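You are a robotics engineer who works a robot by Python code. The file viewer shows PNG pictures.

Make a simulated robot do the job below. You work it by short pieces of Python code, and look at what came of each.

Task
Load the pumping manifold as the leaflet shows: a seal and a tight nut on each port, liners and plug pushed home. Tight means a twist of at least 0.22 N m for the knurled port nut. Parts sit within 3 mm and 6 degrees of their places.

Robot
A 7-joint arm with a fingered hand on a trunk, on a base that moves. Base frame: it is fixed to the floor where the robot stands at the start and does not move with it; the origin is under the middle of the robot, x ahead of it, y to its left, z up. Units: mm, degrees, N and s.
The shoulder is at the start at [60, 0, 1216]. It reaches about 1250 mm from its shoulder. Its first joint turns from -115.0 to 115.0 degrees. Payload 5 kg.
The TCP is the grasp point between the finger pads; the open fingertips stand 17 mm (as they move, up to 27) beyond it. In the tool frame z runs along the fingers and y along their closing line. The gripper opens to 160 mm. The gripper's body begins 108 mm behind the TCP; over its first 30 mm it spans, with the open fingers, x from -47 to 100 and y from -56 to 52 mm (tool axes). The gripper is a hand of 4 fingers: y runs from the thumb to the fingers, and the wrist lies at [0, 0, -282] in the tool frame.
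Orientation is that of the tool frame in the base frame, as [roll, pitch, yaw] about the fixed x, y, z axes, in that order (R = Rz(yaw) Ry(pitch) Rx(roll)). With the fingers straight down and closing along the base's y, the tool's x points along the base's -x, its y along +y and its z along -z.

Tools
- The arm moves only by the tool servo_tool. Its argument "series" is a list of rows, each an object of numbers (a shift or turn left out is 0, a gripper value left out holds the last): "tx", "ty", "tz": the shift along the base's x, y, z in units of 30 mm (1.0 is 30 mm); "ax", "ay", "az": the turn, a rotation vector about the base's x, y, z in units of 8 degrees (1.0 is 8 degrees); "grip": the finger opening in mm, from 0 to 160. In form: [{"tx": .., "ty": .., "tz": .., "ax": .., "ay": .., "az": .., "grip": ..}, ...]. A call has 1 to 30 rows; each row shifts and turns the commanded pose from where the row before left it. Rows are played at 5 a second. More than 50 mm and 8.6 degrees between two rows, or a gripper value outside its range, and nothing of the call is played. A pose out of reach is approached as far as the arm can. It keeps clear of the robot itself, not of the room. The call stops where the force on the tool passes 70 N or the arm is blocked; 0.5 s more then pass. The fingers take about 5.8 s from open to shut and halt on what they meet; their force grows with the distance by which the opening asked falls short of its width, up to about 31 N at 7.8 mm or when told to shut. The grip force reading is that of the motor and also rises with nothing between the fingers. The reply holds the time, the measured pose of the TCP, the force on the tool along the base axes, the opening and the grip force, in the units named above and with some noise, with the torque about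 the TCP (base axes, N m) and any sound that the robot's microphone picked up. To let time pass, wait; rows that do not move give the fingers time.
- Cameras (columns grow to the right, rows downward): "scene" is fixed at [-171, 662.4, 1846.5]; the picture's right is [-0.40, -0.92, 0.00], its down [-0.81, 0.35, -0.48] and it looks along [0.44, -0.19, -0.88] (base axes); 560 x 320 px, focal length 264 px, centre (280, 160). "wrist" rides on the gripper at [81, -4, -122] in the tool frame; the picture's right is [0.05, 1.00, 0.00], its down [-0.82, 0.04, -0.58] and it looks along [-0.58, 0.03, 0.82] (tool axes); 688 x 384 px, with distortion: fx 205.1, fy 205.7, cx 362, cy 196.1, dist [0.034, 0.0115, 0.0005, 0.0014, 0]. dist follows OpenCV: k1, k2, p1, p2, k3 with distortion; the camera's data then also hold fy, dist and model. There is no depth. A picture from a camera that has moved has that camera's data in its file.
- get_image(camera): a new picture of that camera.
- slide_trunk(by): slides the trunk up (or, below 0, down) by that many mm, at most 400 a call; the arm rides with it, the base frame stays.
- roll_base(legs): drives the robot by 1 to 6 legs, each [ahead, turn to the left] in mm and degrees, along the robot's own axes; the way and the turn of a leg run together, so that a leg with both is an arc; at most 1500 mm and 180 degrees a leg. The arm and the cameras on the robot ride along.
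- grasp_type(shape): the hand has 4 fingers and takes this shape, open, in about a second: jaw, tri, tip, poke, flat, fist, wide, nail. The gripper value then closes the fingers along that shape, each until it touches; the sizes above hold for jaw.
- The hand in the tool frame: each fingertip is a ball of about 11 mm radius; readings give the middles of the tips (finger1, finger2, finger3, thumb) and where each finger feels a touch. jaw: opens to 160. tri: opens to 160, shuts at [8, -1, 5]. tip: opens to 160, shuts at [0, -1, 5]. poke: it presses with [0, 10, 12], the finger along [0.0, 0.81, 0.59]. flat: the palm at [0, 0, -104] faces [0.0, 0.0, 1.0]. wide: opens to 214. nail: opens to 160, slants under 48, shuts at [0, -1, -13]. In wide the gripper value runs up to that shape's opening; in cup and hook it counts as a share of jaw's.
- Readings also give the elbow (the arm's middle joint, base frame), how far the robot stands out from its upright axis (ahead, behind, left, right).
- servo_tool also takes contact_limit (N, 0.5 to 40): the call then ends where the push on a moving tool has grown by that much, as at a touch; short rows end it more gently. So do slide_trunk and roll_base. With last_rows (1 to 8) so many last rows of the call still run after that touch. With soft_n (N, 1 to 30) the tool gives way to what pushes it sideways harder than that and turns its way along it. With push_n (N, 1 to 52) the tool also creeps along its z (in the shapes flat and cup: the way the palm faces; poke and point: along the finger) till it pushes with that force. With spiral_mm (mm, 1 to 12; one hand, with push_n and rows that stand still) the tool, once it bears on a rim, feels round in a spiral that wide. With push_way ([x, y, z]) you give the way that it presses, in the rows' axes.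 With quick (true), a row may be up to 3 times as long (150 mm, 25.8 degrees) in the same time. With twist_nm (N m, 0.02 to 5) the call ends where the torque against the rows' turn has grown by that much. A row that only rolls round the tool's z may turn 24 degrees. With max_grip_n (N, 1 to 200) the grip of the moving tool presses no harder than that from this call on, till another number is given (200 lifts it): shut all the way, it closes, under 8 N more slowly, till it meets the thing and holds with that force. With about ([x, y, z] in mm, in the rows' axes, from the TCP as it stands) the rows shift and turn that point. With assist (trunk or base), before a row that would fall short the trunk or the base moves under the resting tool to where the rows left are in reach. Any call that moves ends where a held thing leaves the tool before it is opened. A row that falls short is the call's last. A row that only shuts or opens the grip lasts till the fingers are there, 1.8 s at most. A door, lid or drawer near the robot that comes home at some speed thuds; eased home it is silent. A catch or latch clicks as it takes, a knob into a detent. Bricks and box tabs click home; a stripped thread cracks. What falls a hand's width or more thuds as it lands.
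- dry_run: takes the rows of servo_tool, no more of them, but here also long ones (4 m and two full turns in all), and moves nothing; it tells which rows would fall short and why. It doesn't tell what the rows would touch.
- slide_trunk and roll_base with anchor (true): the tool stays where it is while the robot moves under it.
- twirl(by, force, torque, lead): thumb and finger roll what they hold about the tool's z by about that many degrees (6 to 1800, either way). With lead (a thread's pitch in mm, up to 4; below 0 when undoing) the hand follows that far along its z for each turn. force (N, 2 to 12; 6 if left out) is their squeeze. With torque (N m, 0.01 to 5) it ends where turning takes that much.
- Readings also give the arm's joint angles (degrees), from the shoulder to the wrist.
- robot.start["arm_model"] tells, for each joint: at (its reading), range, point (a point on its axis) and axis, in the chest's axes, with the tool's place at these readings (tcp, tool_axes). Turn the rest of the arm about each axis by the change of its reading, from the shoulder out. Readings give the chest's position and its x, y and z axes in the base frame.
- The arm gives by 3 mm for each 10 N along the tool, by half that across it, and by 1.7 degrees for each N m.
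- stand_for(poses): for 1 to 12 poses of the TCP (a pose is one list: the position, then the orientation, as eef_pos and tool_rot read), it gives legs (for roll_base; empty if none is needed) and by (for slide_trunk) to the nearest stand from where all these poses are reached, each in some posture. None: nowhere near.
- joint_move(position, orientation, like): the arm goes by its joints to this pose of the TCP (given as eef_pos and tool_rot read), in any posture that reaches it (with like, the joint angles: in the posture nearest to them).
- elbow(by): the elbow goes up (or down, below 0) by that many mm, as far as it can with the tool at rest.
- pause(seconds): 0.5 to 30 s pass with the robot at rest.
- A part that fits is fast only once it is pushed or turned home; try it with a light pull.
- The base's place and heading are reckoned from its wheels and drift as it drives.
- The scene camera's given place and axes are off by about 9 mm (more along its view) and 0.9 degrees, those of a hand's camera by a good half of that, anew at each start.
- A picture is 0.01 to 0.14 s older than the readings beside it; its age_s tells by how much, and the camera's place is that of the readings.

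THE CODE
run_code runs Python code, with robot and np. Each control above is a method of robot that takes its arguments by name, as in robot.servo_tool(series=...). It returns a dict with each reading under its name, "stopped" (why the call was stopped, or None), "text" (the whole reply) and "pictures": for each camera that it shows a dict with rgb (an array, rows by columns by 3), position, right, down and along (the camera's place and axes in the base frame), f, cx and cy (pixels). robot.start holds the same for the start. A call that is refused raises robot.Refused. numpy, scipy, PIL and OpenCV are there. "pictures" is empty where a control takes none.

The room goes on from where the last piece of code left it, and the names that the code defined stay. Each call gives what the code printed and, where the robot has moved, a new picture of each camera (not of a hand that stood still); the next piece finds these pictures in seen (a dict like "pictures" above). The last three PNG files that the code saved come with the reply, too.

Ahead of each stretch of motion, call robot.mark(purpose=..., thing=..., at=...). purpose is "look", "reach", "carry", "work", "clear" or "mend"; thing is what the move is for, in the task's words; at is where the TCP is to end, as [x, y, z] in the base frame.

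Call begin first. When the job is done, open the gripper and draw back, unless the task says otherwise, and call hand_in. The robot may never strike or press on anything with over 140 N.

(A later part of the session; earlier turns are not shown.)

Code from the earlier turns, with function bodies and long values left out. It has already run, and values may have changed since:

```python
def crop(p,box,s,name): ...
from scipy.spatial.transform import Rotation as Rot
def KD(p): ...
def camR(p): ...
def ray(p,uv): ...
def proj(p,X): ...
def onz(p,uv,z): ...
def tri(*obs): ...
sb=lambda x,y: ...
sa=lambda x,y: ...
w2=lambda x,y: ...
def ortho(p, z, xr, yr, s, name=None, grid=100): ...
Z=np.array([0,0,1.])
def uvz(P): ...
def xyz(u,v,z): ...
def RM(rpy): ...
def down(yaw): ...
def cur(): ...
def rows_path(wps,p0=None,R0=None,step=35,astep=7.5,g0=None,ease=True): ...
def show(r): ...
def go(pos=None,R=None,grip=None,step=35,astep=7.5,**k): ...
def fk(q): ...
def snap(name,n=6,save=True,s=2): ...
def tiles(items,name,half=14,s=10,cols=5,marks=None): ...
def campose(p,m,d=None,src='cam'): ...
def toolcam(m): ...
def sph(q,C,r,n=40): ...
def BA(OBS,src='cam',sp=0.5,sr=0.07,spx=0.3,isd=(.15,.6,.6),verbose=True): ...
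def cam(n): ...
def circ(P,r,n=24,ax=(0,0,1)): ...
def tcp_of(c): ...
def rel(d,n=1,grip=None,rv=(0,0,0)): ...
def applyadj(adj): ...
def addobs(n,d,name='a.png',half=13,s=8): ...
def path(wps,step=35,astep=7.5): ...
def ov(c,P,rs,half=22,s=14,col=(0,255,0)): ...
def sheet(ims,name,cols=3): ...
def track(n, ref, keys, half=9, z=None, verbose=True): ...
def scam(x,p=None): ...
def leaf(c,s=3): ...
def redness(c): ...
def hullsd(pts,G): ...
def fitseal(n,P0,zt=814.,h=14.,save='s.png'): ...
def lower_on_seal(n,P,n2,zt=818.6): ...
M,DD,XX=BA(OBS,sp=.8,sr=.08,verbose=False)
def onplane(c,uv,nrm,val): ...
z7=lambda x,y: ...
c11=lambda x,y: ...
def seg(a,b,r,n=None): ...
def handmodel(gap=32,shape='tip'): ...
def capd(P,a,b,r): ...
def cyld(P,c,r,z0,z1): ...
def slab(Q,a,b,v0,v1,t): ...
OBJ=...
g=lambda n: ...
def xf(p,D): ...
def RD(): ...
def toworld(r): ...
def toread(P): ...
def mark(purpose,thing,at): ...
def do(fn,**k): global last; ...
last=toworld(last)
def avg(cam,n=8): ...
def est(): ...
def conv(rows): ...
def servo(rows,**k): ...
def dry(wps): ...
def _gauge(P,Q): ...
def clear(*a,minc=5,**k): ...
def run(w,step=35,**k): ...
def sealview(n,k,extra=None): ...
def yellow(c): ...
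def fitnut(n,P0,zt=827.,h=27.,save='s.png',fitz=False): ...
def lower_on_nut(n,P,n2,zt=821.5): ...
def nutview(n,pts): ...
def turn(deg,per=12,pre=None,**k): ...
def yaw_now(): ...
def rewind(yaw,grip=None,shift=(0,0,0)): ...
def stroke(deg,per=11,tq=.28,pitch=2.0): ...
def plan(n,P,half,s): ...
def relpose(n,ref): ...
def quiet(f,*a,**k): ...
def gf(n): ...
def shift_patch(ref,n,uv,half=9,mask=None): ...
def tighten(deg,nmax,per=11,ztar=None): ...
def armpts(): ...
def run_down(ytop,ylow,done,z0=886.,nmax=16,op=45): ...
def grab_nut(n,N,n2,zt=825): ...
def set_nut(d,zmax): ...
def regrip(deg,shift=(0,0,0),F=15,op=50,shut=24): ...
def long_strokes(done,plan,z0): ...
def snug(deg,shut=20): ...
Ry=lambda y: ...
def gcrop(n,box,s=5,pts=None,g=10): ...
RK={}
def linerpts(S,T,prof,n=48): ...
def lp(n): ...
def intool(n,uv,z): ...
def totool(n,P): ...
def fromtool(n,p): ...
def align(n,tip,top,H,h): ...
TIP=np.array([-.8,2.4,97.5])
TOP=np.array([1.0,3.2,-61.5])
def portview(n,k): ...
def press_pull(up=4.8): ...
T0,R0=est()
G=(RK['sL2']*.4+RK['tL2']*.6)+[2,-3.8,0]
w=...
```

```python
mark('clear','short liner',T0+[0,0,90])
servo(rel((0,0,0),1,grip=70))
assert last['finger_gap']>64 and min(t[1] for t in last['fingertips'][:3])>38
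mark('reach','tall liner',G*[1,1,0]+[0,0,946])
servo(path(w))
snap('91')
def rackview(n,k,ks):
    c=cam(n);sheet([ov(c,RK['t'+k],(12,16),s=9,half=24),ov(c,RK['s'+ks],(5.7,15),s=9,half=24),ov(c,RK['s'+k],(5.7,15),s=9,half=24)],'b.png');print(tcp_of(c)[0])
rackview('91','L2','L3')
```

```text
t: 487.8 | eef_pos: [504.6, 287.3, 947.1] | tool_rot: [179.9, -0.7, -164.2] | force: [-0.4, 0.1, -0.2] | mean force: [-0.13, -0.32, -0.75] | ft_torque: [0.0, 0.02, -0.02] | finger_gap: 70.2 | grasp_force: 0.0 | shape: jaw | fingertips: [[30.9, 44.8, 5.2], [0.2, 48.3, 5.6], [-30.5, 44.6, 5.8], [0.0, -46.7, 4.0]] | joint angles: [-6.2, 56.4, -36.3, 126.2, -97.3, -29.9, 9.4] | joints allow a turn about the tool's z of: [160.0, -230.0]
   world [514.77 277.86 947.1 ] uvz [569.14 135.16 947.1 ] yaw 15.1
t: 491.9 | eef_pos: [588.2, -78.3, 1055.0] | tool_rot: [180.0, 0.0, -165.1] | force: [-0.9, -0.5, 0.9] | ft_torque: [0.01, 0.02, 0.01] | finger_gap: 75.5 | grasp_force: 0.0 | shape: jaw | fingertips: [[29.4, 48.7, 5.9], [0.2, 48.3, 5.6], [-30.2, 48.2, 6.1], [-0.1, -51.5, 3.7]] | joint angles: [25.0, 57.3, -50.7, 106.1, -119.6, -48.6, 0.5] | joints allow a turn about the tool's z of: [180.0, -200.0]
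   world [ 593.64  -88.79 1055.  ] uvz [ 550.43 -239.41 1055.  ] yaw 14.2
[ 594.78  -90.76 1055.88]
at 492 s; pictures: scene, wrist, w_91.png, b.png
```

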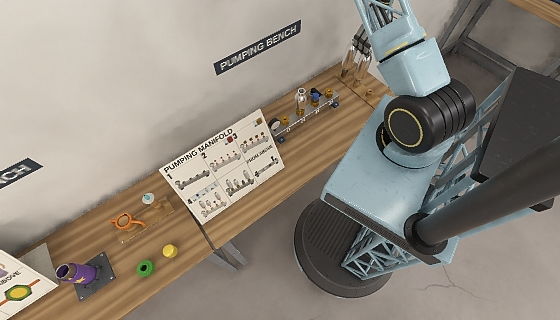

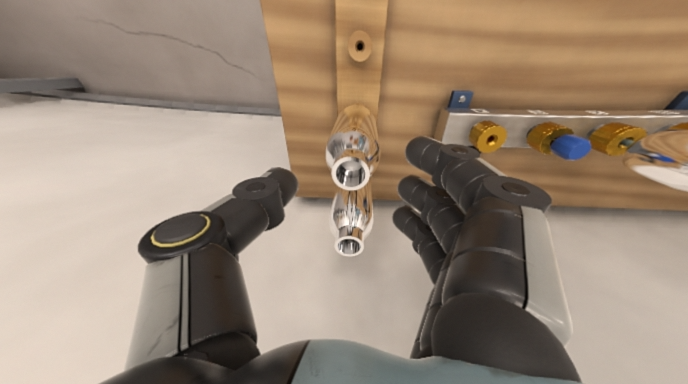

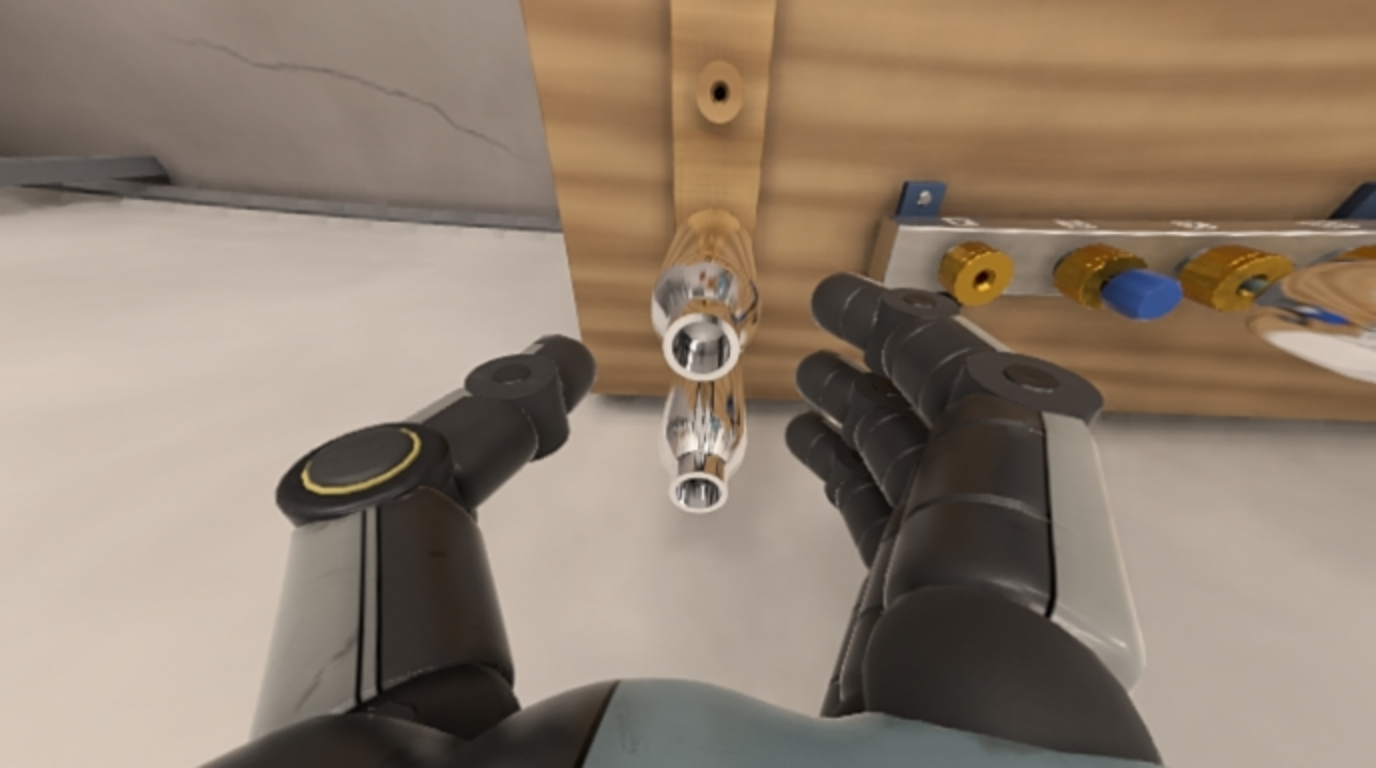

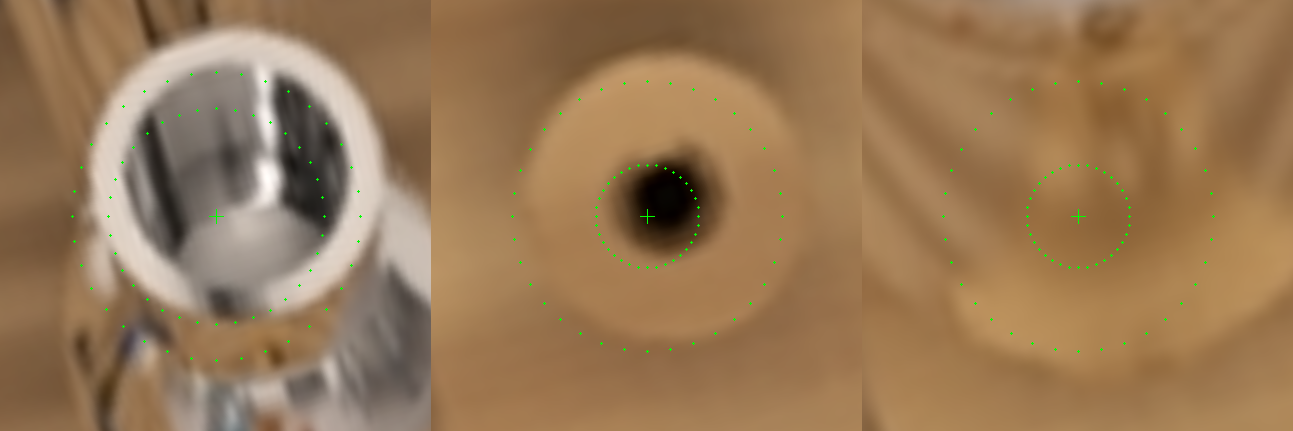

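```python
servo(rel((2,.6,-30),1)+rel((0,0,-52),2)+rel((0,0,-16),1)+rel((0,0,-6),1))
snap('92');RK['tL2'][2]=1028;rackview('92','L2','L3')
```

```text
t: 493.3 | eef_pos: [592.0, -80.9, 951.1] | tool_rot: [-179.9, 0.0, -165.1] | force: [0.1, 0.4, 0.2] | ft_torque: [-0.02, 0.01, 0.03] | finger_gap: 75.5 | grasp_force: 0.1 | shape: jaw | fingertips: [[29.4, 48.7, 5.9], [0.2, 48.3, 5.6], [-30.2, 48.2, 6.1], [-0.1, -51.5, 3.7]] | joint angles: [29.0, 65.4, -44.0, 103.3, -111.9, -42.9, -3.8] | joints allow a turn about the tool's z of: [180.0, -200.0]
   world [597.41 -91.44 951.1 ] uvz [ 553.38 -242.94  951.1 ] yaw 14.2
[597.51 -91.24 951.52]
at 493 s; pictures: scene, wrist, w_92.png, b.png
```

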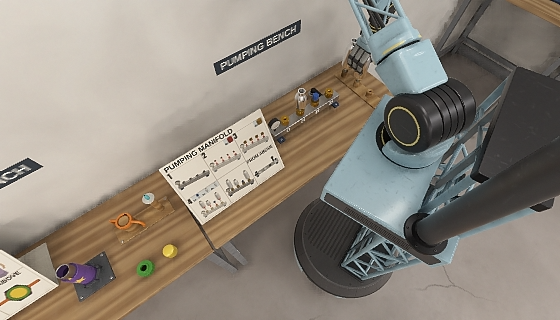

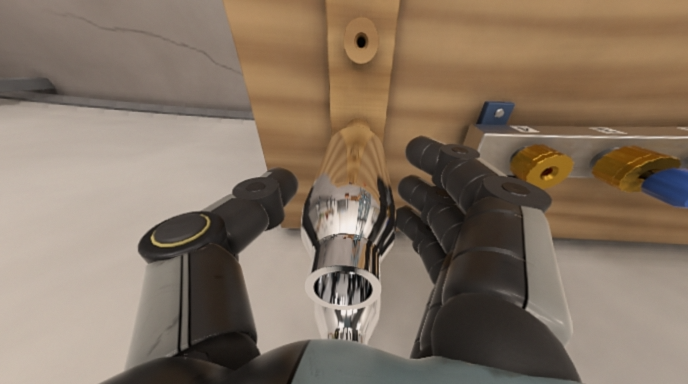

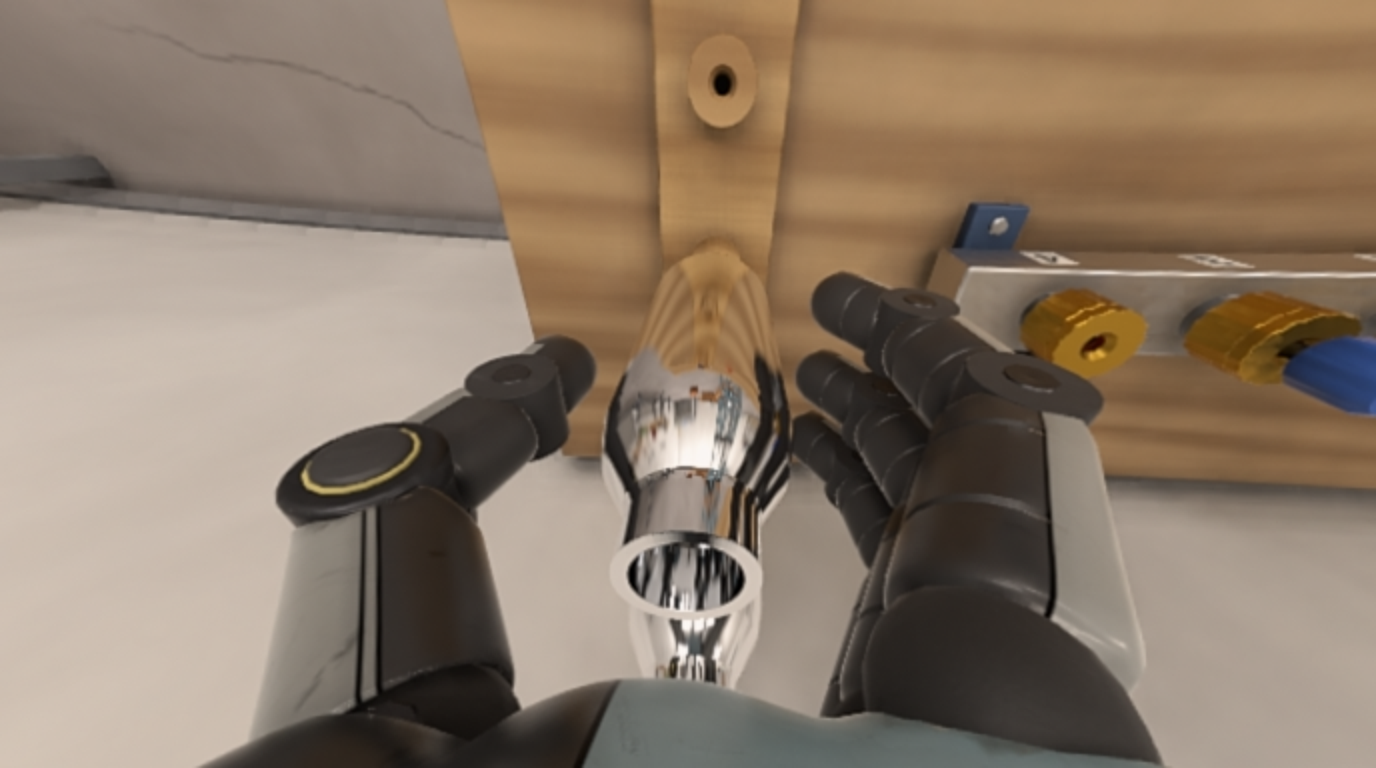

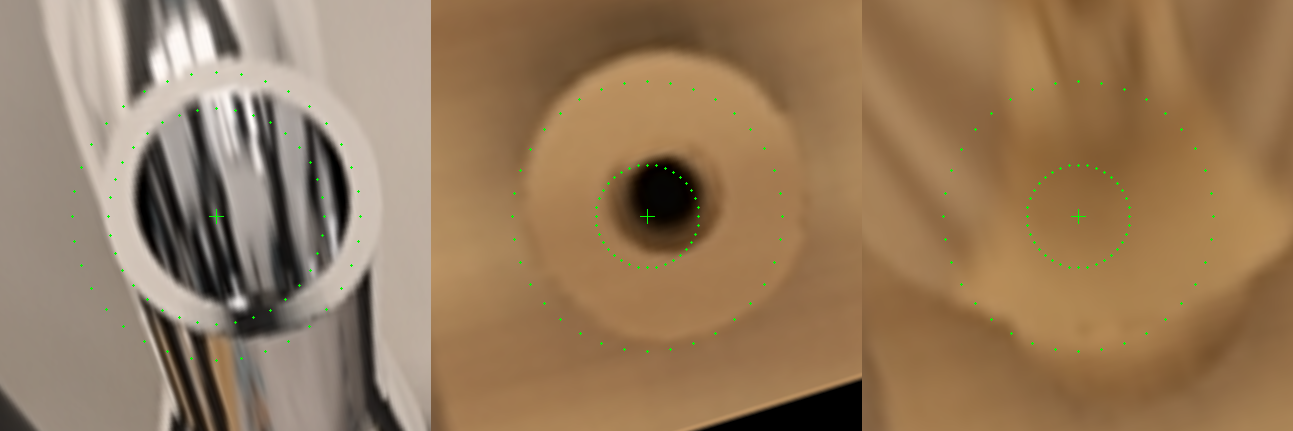

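```python
servo(rel((0,0,0),1,grip=22),max_grip_n=13)
snap('93');RK['tL2'][2]=1027.5;rackview('93','L2','L3')
```

```text
t: 495.0 | eef_pos: [591.9, -80.9, 951.0] | tool_rot: [-179.9, 0.1, -165.1] | force: [0.9, 0.8, 0.7] | mean force: [-0.26, 0.35, 0.19] | ft_torque: [0.04, -0.03, -0.04] | finger_gap: 42.5 | grasp_force: 12.9 | shape: jaw | fingertips: [[29.8, 25.9, 5.4], [-0.2, 39.5, 6.9], [-30.1, 24.0, 4.9], [-0.1, -33.1, 4.5]] | touch: [[23.2, 18.8, 5.6], [1.4, 31.7, 7.1], -, [-0.3, -23.4, 4.0]] | joint angles: [29.0, 65.4, -44.0, 103.4, -111.9, -42.9, -3.9] | joints allow a turn about the tool's z of: [180.0, -200.0]
   world [597.31 -91.44 951.  ] uvz [ 553.29 -242.92  951.  ] yaw 14.2
[597.47 -91.18 951.47]
at 495 s; pictures: scene, wrist, w_93.png, b.png
```

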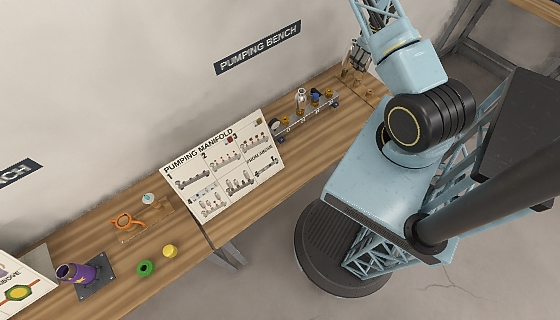

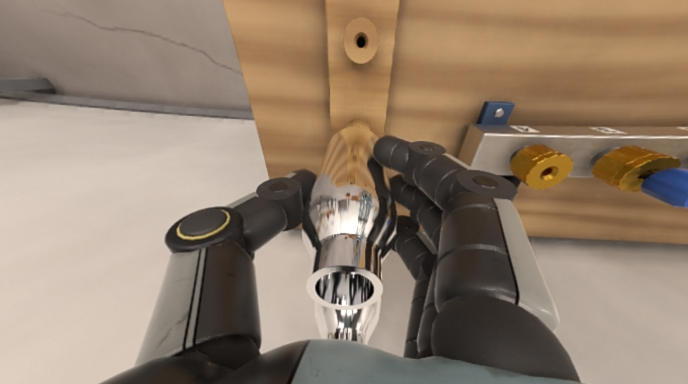

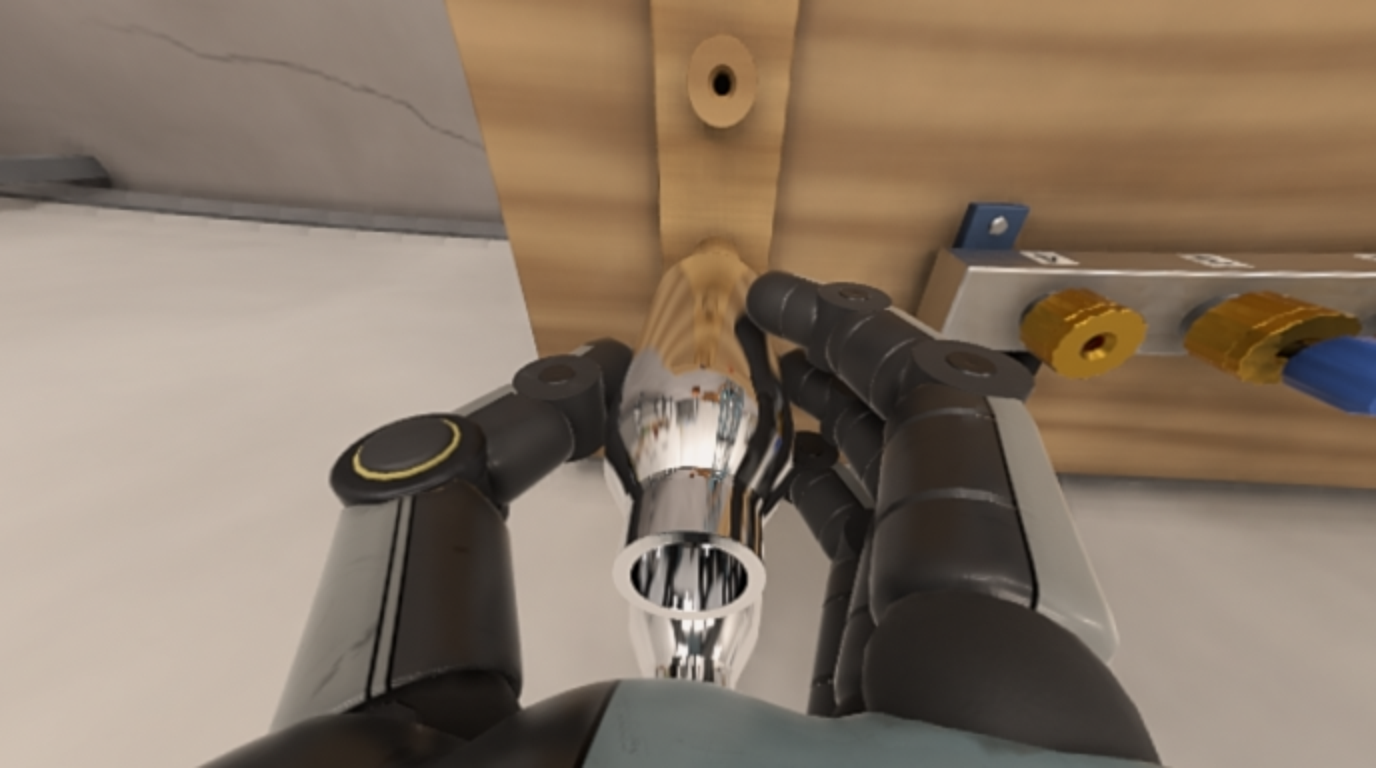

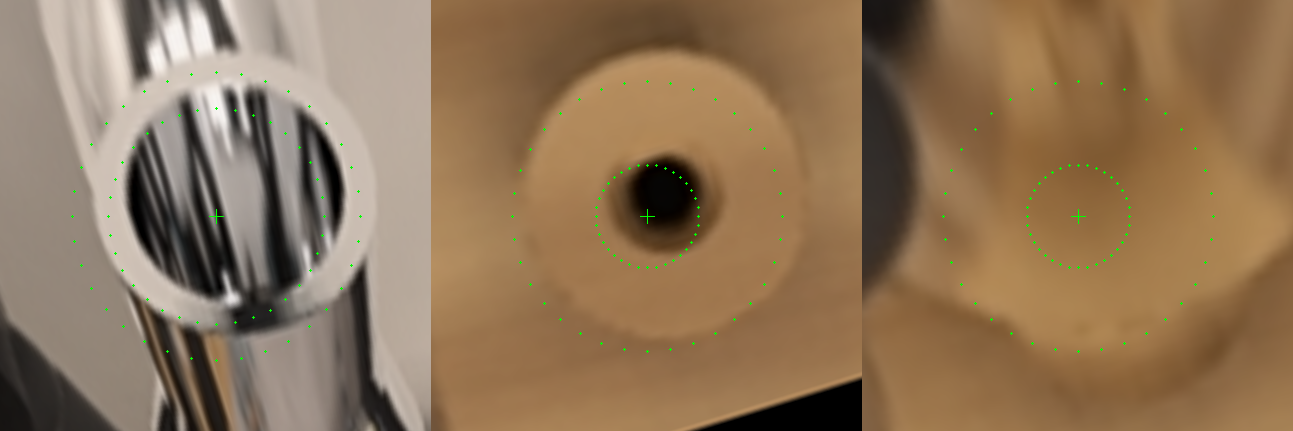

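```python
TIP=totool('93',np.array([597.4,-86.3,808]));TOP=totool('93',np.array([594.8,-90.0,1027.5]));print(TIP,TOP)
for k in ('L2','L2n'): OBJ.pop(k,None)
T0,R0=est()
def upright(yaw):
    a=down(yaw).apply(TIP-TOP);a/=np.linalg.norm(a);return Rot.from_rotvec(np.cross(a,-Z))*down(yaw)
Rn=upright(72)
tgt=XX['p1']+[-.5,-1.5,18+15]-Rn.apply(TIP)
w=[(T0+[0,0,12],None,22,6),(T0+[0,0,48],None,None,12),(xyz(535,-215,1030),down(17),None,25),(xyz(485,-110,1056),down(28),None),(xyz(468,70,1060),down(50),None),(xyz(485,175,1060),down(64),None),(xyz(530,225,1058),down(70),None,30),(tgt+[-8,0,7],Rn,None,20),(tgt,Rn,None,12)]
held=seg((0,3,-35),(0,3,64),27)+seg((0,3,85),TIP,5)
assert clear(w,gap=45,shape='jaw',held=held,skip=('sL2',),lim=40) and dry(w)
mark('carry','tall liner',tgt-[0,0,54])
print(len(path(w)))
servo(path(w))
snap('94')
sheet([gcrop('93',(295,105,405,315),5),gcrop('94',(295,105,405,315),5)],'a.png',cols=2)
portview('94','p1')
```

```text
[ -1.18   4.54 143.48] [  2.34   1.9  -76.02]
clearance {'L1': (23.9, 'f3', 2, 0.0), 'L1n': (36.9, 'f3', 2, 0.0), 'L3': (33.5, 'held', 8, 1.0), 'p1': (9.1, 'held', 8, 1.0), 'gauge': (26.9, 'held', 8, 0.0)}
every row is in reach
27
t: 501.6 | eef_pos: [480.9, 377.6, 1046.2] | tool_rot: [-179.2, -0.8, -107.2] | force: [-0.8, 0.4, -0.5] | ft_torque: [0.04, 0.05, -0.01] | finger_gap: 41.9 | grasp_force: 13.4 | shape: jaw | fingertips: [[29.3, 25.6, 5.2], [-0.2, 39.5, 6.9], [-30.1, 24.0, 4.9], [0.1, -34.9, 4.1]] | touch: [[23.7, 18.6, 4.1], [1.4, 30.6, 6.4], -, [-0.1, -23.7, 3.9]] | joint angles: [-17.0, 41.8, -36.5, 130.1, -120.8, -26.1, -17.9] | joints allow a turn about the tool's z of: [200.0, -190.0]
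   world [ 492.24  368.46 1046.2 ] uvz [ 570.83  228.5  1046.2 ] yaw 72.1
[ 492.14  367.57 1047.07] tip [ -2.6   -1.63 903.54] top [  -3.04   -1.77 1123.08]
at 502 s; pictures: scene, wrist, w_94.png, a.png, b.png
```

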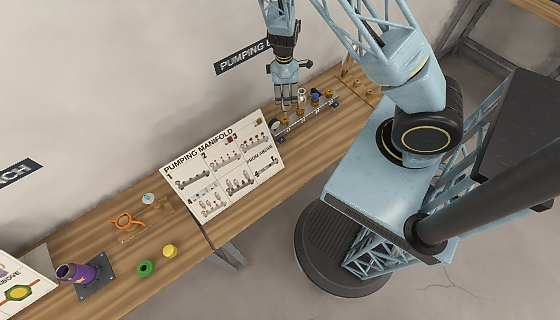

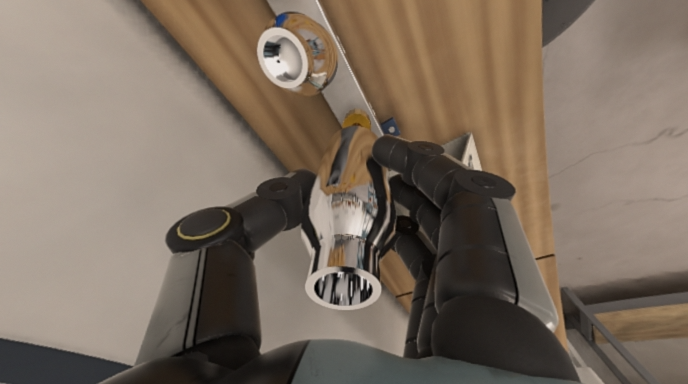

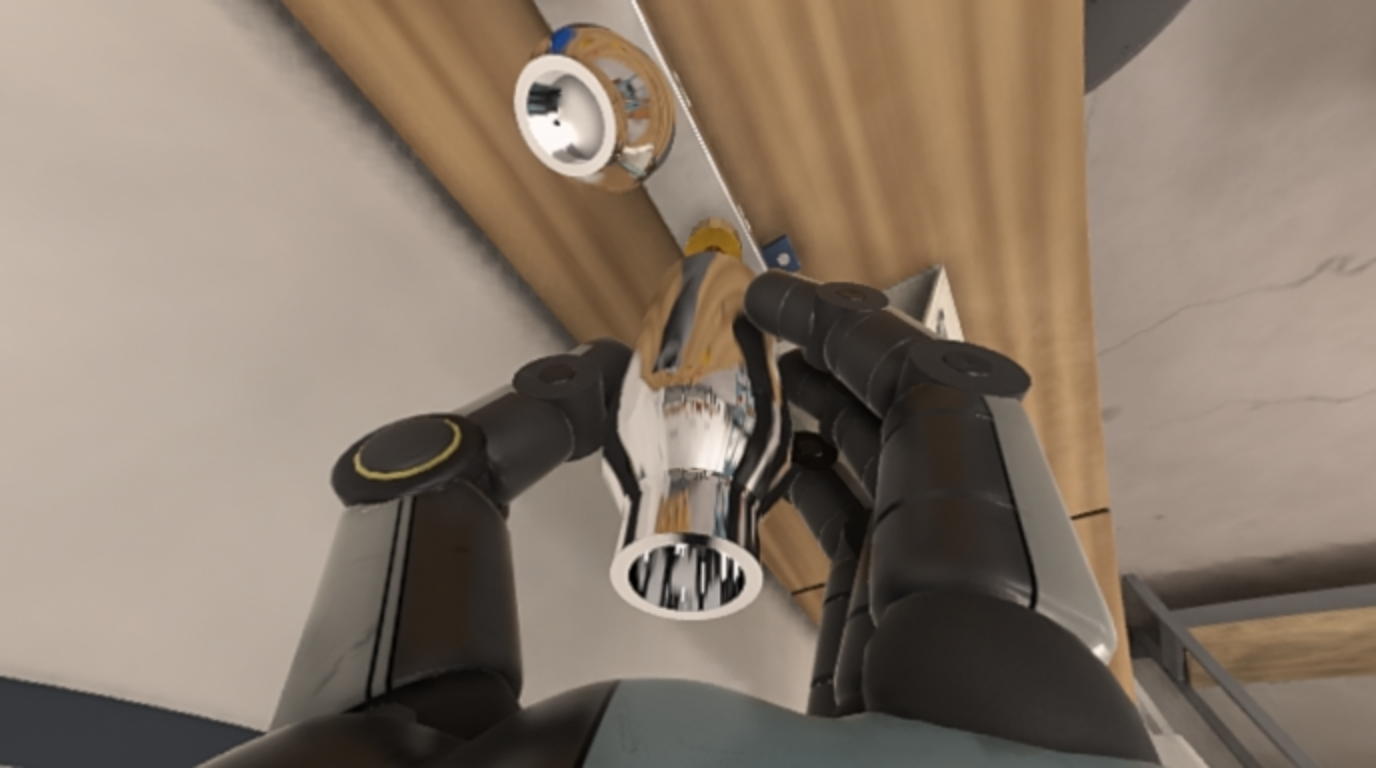

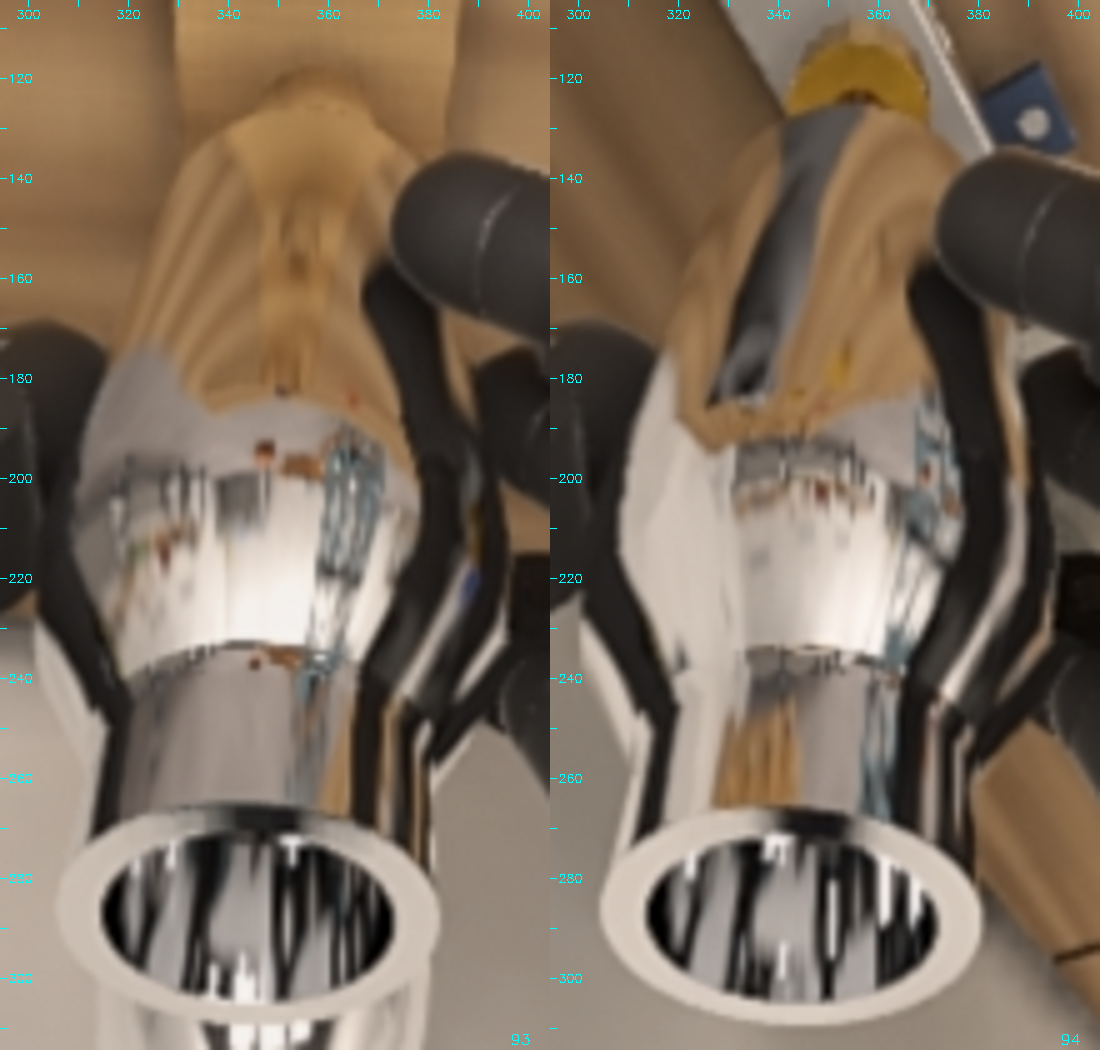

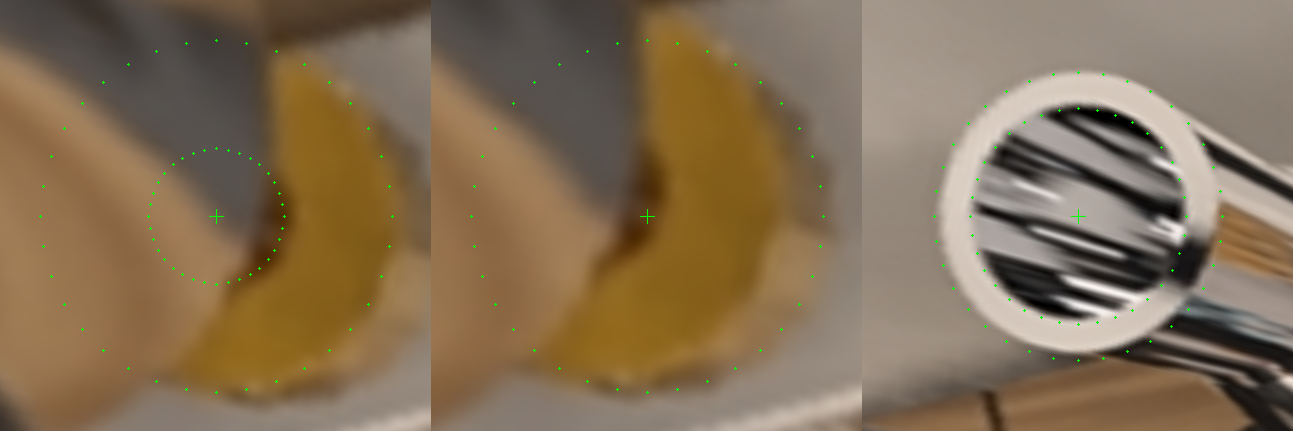

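```python
def bodypts(n,tip,top):
    a=(top-tip)/np.linalg.norm(top-tip);c=cam(n)
    return proj(c,np.vstack([circ(fromtool(n,tip+a*h),r,60) for h,r in [(0,4),(70,24.5),(79,27)]]))
c=cam('93');S=np.array([597.3,-86.6,808])
a=gcrop('93',(325,100,390,165),9,np.vstack([proj(c,circ(S,15.5,40)),bodypts('93',TIP,TOP)]),g=5)
c=cam('94');H=XX['p1']+[-.3,-.9,18]
b=gcrop('94',(325,100,390,165),9,np.vstack([proj(c,circ(H,19.5,40)),proj(c,circ(H,7.5,20)),bodypts('94',TIP,TOP)]),g=5)
d_=gcrop('87',(322,115,387,180),9,bodypts('87',np.array([-.8,2.4,97.5]),np.array([1,3.2,-61.5])),g=5)
a=np.clip((a.astype(float)-[120,80,40])*2.5+[60,50,40],0,255).astype(np.uint8)
sheet([a,b,d_],'a.png',cols=2);print(totool('94',H))
```

```text
[ -2.81   2.79 158.93]
at 502 s; pictures: a.png
```

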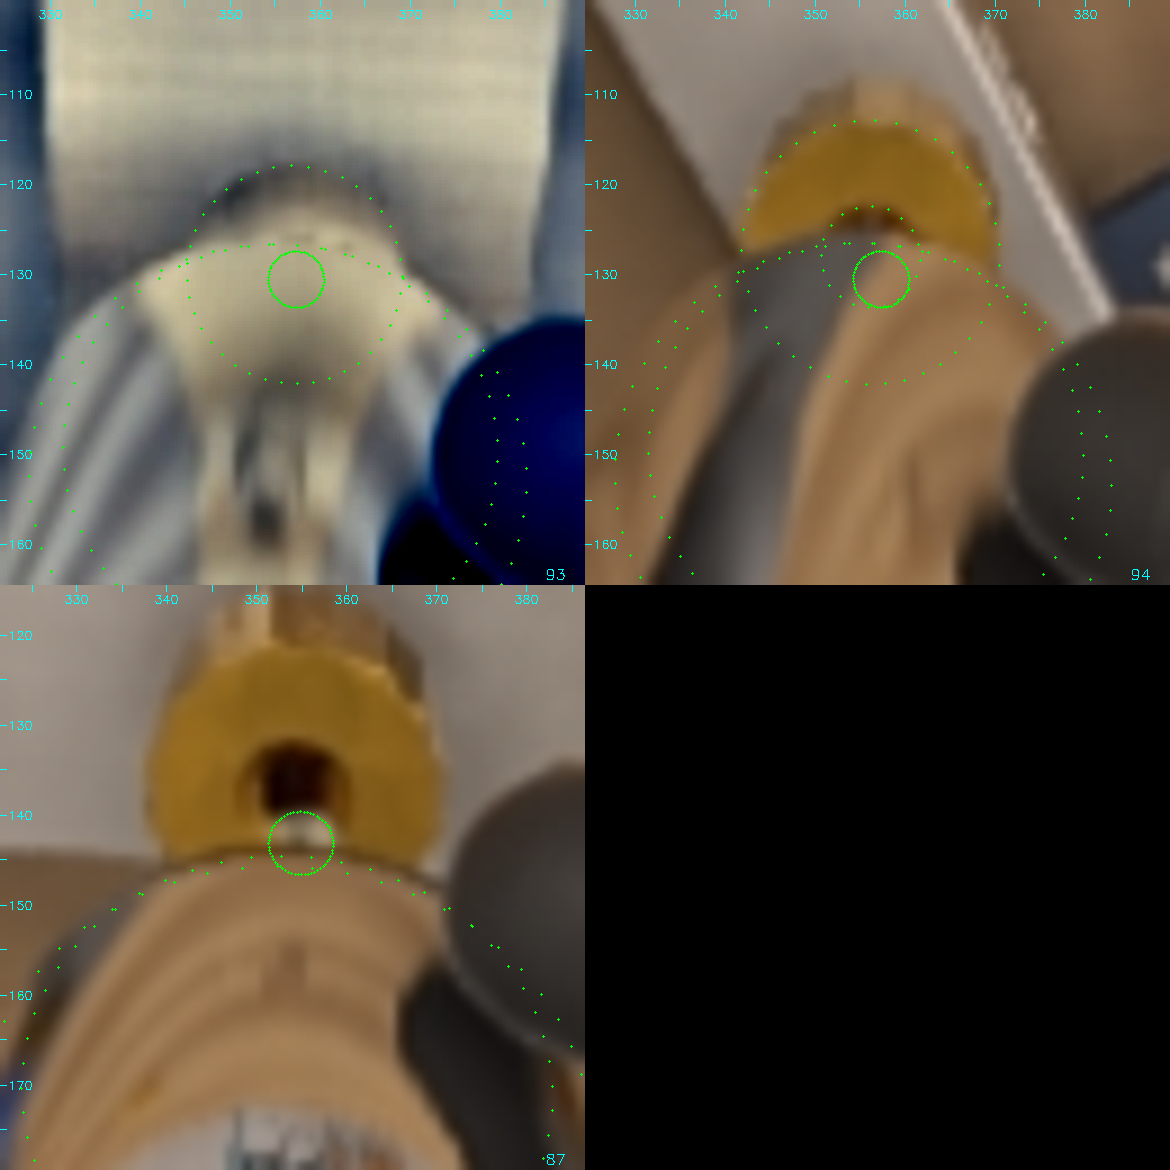

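```python
TIP=np.array([-1.0,4.4,143.5]);TOP=np.array([2.2,1.4,-76])
d,rv=align('94',TIP,TOP,H,7)
servo(rel(d,2,rv=rv)+rel((0,0,-33),13),contact_limit=3)
snap('95',save=False);portview('95','p1')
```

```text
shift [ 2.22  0.91 -8.43] turn [ 0.01 -0.    0.  ]
t: 505.0 | eef_pos: [484.1, 380.7, 1005.7] | tool_rot: [-179.2, -0.9, -107.2] | force: [-0.5, 0.2, -0.6] | ft_torque: [-0.03, 0.03, -0.02] | finger_gap: 41.8 | grasp_force: 13.1 | shape: jaw | fingertips: [[29.3, 25.6, 5.2], [-0.2, 39.5, 6.9], [-30.1, 24.0, 4.9], [0.1, -34.9, 4.1]] | touch: [[24.1, 19.1, 4.7], [0.6, 31.1, 6.3], -, [0.5, -24.7, 3.8]] | joint angles: [-12.9, 45.7, -31.2, 128.5, -115.2, -22.9, -22.6] | joints allow a turn about the tool's z of: [200.0, -190.0]
   world [ 495.48  371.52 1005.7 ] uvz [ 574.75  230.62 1005.7 ] yaw 72.1
[ 494.4   371.11 1006.17] tip [ -0.31   1.53 862.63] top [  -0.22    1.84 1082.17]
at 505 s; pictures: scene, wrist, b.png
```

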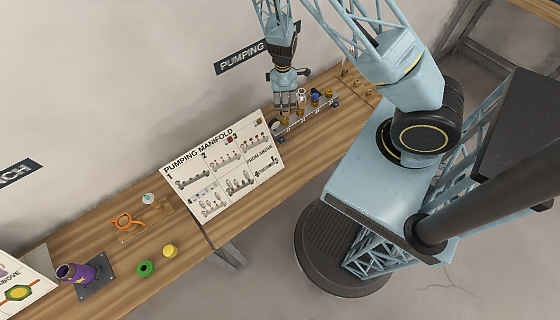

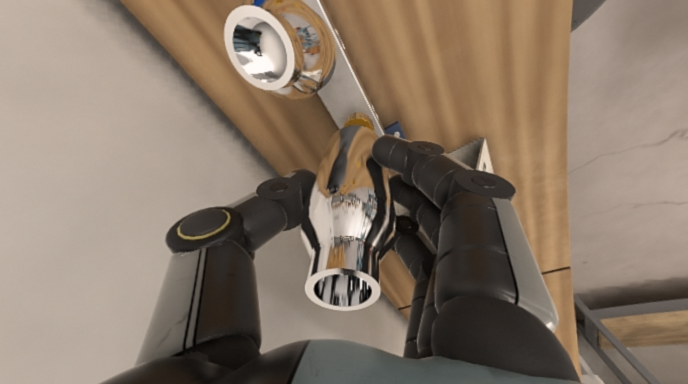

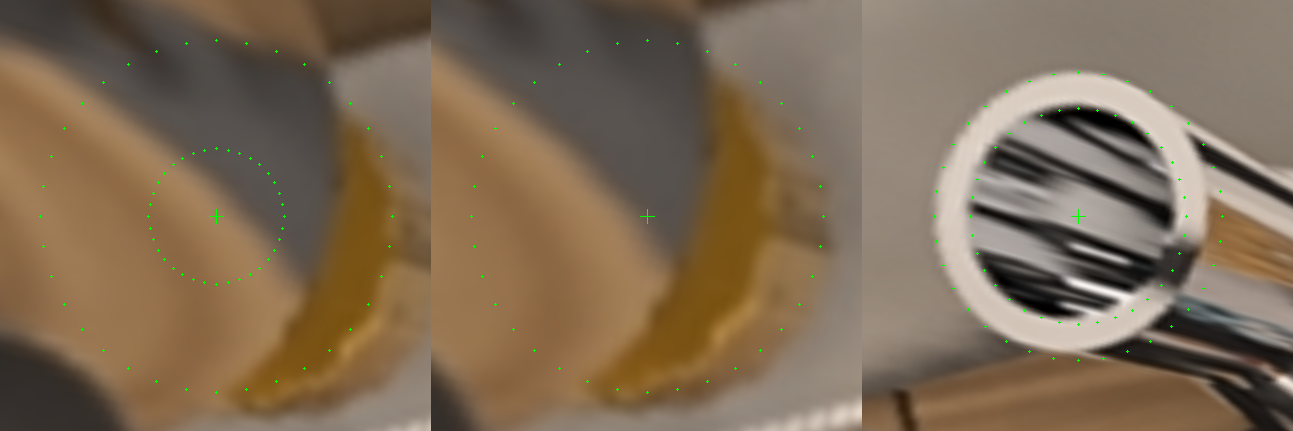

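```python
mark('work','tall liner',last['eef_pos']-14*Z)
r=servo(rel((-1.2,-1.5,-6),3)+rel((0,0,-15),9),contact_limit=6)
snap('96',save=False);portview('96','p1')
```

```text
t: 507.6 | eef_pos: [482.9, 377.6, 991.0] | tool_rot: [-179.1, -0.8, -107.2] | force: [-0.7, 0.1, 1.0] | ft_torque: [-0.01, -0.07, -0.02] | finger_gap: 42.2 | grasp_force: 12.8 | shape: jaw | fingertips: [[29.3, 25.6, 5.2], [-0.2, 39.5, 6.9], [-30.1, 24.0, 4.9], [0.1, -34.9, 4.1]] | touch: [[24.1, 19.2, 4.4], [0.9, 31.2, 6.7], -, [-0.7, -22.9, 3.7]] | joint angles: [-10.5, 46.7, -28.3, 128.5, -112.9, -20.7, -25.0] | joints allow a turn about the tool's z of: [200.0, -190.0] | heard: snap | stopped in row 10: the force on the tool changed by as much as was asked; the commanded pose now lies on the row's line, as far along as the tool got
STOPPED: stopped in row 10: the force on the tool changed by as much as was asked; the commanded pose now lies on the row's line, as far along as the tool got
   world [494.24 368.43 991.  ] uvz [572.75 227.96 991.  ] yaw 72.1
[494.71 368.92 992.33] tip [  0.09  -0.38 848.78] top [   0.04   -0.49 1068.33]
at 508 s; pictures: scene, wrist, b.png
```

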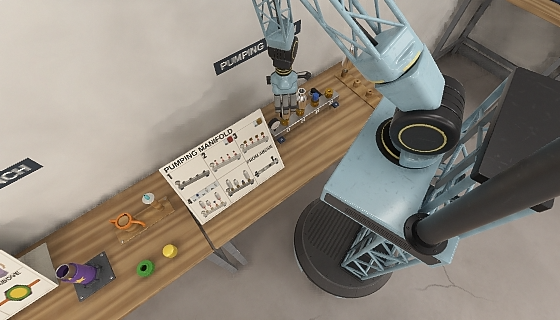

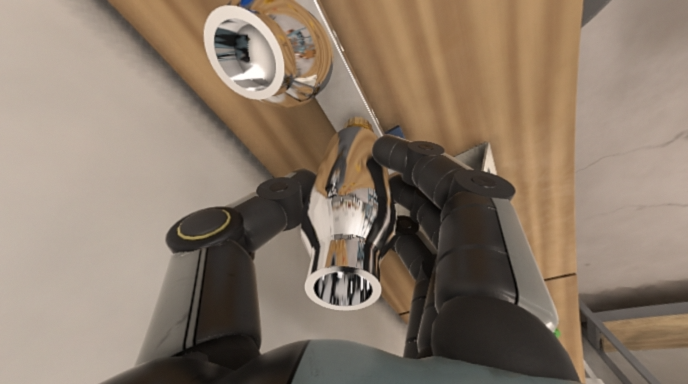

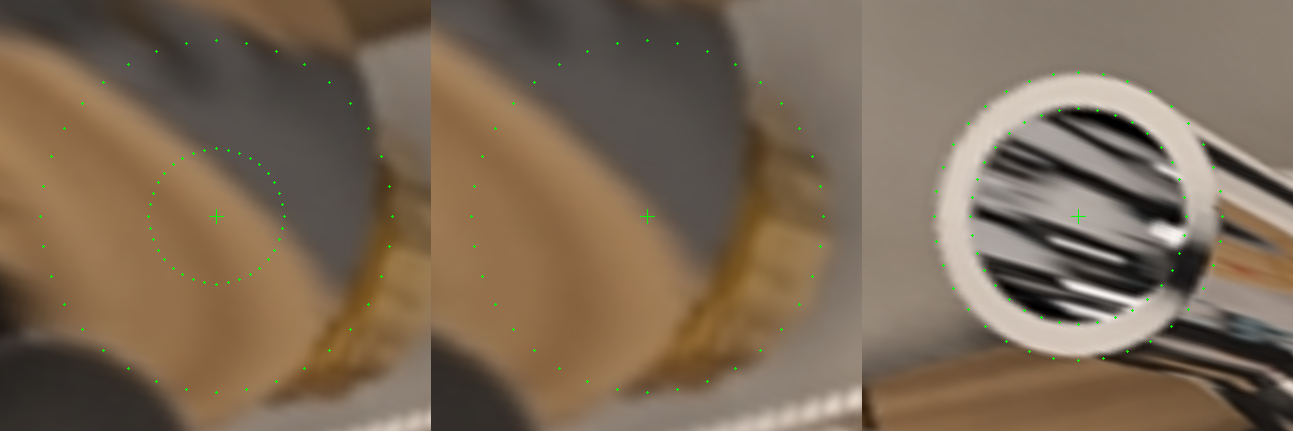

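```python
press_pull(5.6)
snap('97',save=False);portview('97','p1')
OBJ['L2']=(XX['p1'],28,900,1041);OBJ['L2n']=(XX['p1'],16.5,1041,1069)
c=cam('91');P=onz(c,np.array([348.8,245.6]),1027.5);print('L1 top',P, P-RK['tL1'])
T0,R0=est()
G=np.array([684.2,-68.6,0])
w=[(T0+[0,0,20],None,72,12),(T0+[0,0,104],down(70),None,28),(xyz(578,170,1120),down(62),76),(xyz(625,-150,1082),down(20),76),(xyz(638,-215,1066),down(14),76),(G+[0,0,1054],down(14),76,20)]
print(clear(w,gap=74,shape='jaw',skip=('L2',),lim=50));print(dry(w));print(len(path(w)))
print(dry(w+[(G+[0,0,948],None,None)]))
```

```text
t: 508.9 | eef_pos: [482.2, 377.8, 989.4] | tool_rot: [-179.0, -0.8, -107.3] | force: [-2.5, -3.1, 5.5] | mean force: [-0.79, -0.55, 6.84] | ft_torque: [-0.01, -0.01, 0.0] | finger_gap: 42.1 | grasp_force: 12.9 | shape: jaw | fingertips: [[29.3, 25.6, 5.2], [-0.2, 39.5, 6.9], [-30.1, 24.0, 4.9], [0.5, -33.3, 4.5]] | touch: [[24.3, 19.3, 4.8], [0.7, 30.8, 6.7], -, [0.4, -23.1, 3.4]] | joint angles: [-10.5, 46.7, -28.3, 128.4, -112.8, -20.6, -25.1] | joints allow a turn about the tool's z of: [200.0, -190.0]
   world [493.54 368.64 989.4 ] uvz [572.13 228.34 989.4 ] yaw 72.0
t: 510.2 | eef_pos: [482.4, 379.5, 991.6] | tool_rot: [-179.1, -0.9, -107.2] | force: [-1.6, -2.8, -4.4] | mean force: [-1.43, -2.79, -4.35] | ft_torque: [-0.03, -0.07, -0.01] | finger_gap: 42.3 | grasp_force: 13.2 | shape: jaw | fingertips: [[29.3, 25.6, 5.2], [-0.2, 39.5, 6.9], [-30.1, 24.0, 4.9], [-0.6, -34.0, 3.3]] | touch: [[24.2, 18.9, 4.6], [0.4, 31.3, 6.3], -, [0.1, -24.0, 3.0]] | joint angles: [-10.7, 46.6, -28.4, 128.5, -112.9, -20.7, -24.9] | joints allow a turn about the tool's z of: [200.0, -190.0]
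   world [493.76 370.34 991.6 ] uvz [572.79 229.92 991.6 ] yaw 72.1
[494.42 369.02 992.57] tip [ -0.21  -0.4  849.02] top [  -0.25   -0.33 1068.56]
L1 top [ 681.6   -68.52 1027.5 ] [ 1.   -2.12  1.8 ]
clearance {'leaf': (46.8, 'f3', 0, 0.0), 'gauge': (47.0, 'f3', 0, 0.0), 'L3': (37.2, 'thumb', 0, 0.0), 'L3n': (46.6, 'thumb', 0, 0.0), 'L2n': (15.1, 'f2', 0, 0.0), 'L1n': (22.7, 'thumb', 5, 0.2), 'L1': (40.4, 'f2', 5, 1.0)}
True
every row is in reach
True
21
every row is in reach
True
at 510 s; pictures: scene, wrist, b.png
```

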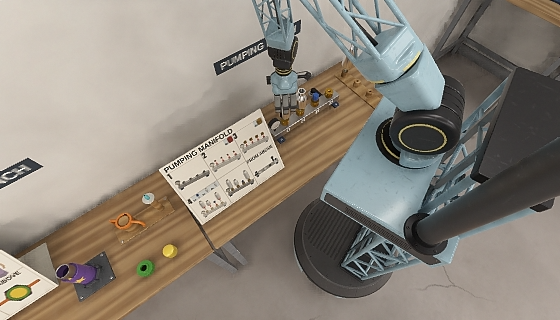

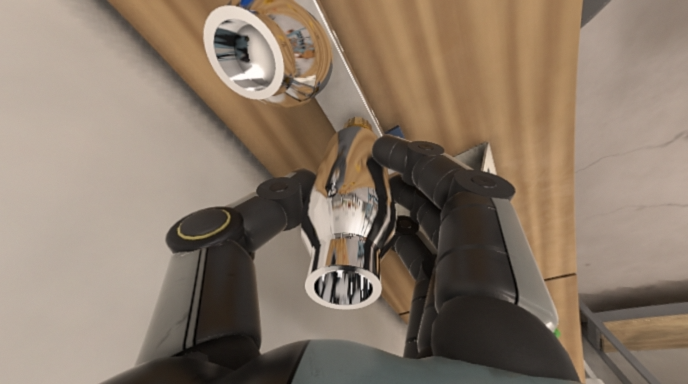

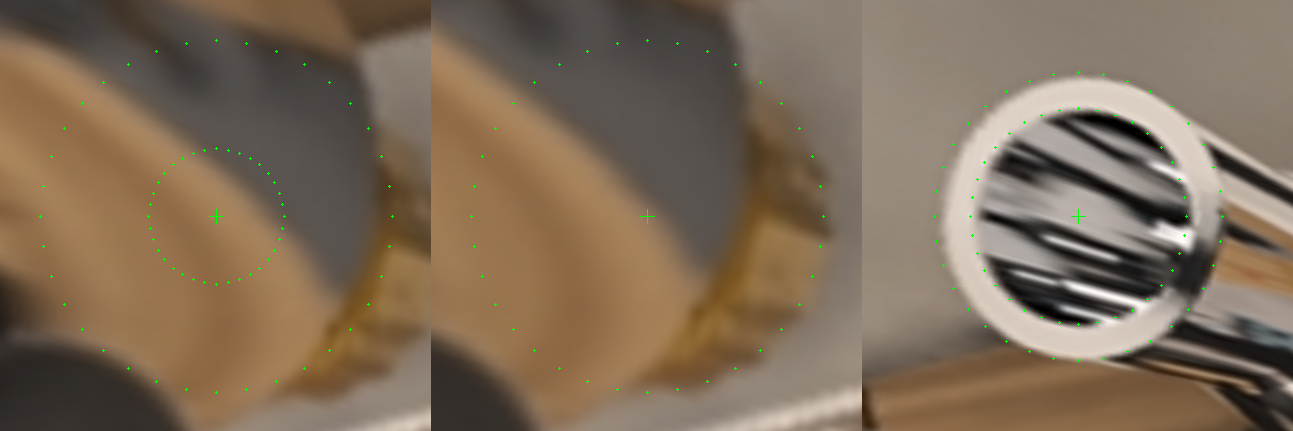

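```python
G=np.array([683.0,-68.0,0]);w[-1]=(G+[0,0,1054],down(14),76,20)
mark('clear','tall liner',T0+[0,0,104])
servo(rel((0,0,0),1,grip=70))
assert last['finger_gap']>64 and min(t[1] for t in last['fingertips'][:3])>38
mark('reach','tall liner',G+[0,0,950])
servo(path(w))
snap('98');RK['tL1'][2]=1027.5;rackview('98','L1','L2')
```

```text
t: 512.3 | eef_pos: [482.4, 379.4, 991.5] | tool_rot: [-179.2, -0.8, -107.2] | force: [0.1, -0.1, 1.0] | mean force: [-0.29, -0.3, -0.62] | ft_torque: [0.03, -0.01, 0.03] | finger_gap: 70.2 | grasp_force: 0.1 | shape: jaw | fingertips: [[29.7, 45.0, 6.4], [-0.6, 48.8, 5.8], [-29.4, 45.1, 5.2], [0.5, -47.9, 3.4]] | joint angles: [-10.6, 46.7, -28.4, 128.5, -112.9, -20.8, -25.1] | joints allow a turn about the tool's z of: [200.0, -190.0]
   world [493.76 370.24 991.5 ] uvz [572.76 229.83 991.5 ] yaw 72.1
t: 517.2 | eef_pos: [680.8, -56.4, 1055.2] | tool_rot: [179.9, 0.0, -165.3] | force: [0.1, 0.4, 0.6] | ft_torque: [-0.02, 0.0, 0.02] | finger_gap: 75.2 | grasp_force: 0.0 | shape: jaw | fingertips: [[29.7, 47.3, 6.0], [0.4, 47.8, 5.6], [-29.6, 48.4, 5.8], [-0.3, -50.3, 4.5]] | joint angles: [22.9, 62.7, -52.0, 93.8, -121.0, -54.9, 11.3] | joints allow a turn about the tool's z of: [160.0, -210.0]
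   world [ 686.51  -68.09 1055.2 ] uvz [ 645.5  -243.45 1055.2 ] yaw 14.0
[ 686.85  -69.26 1055.96]
at 517 s; pictures: scene, wrist, w_98.png, b.png
```

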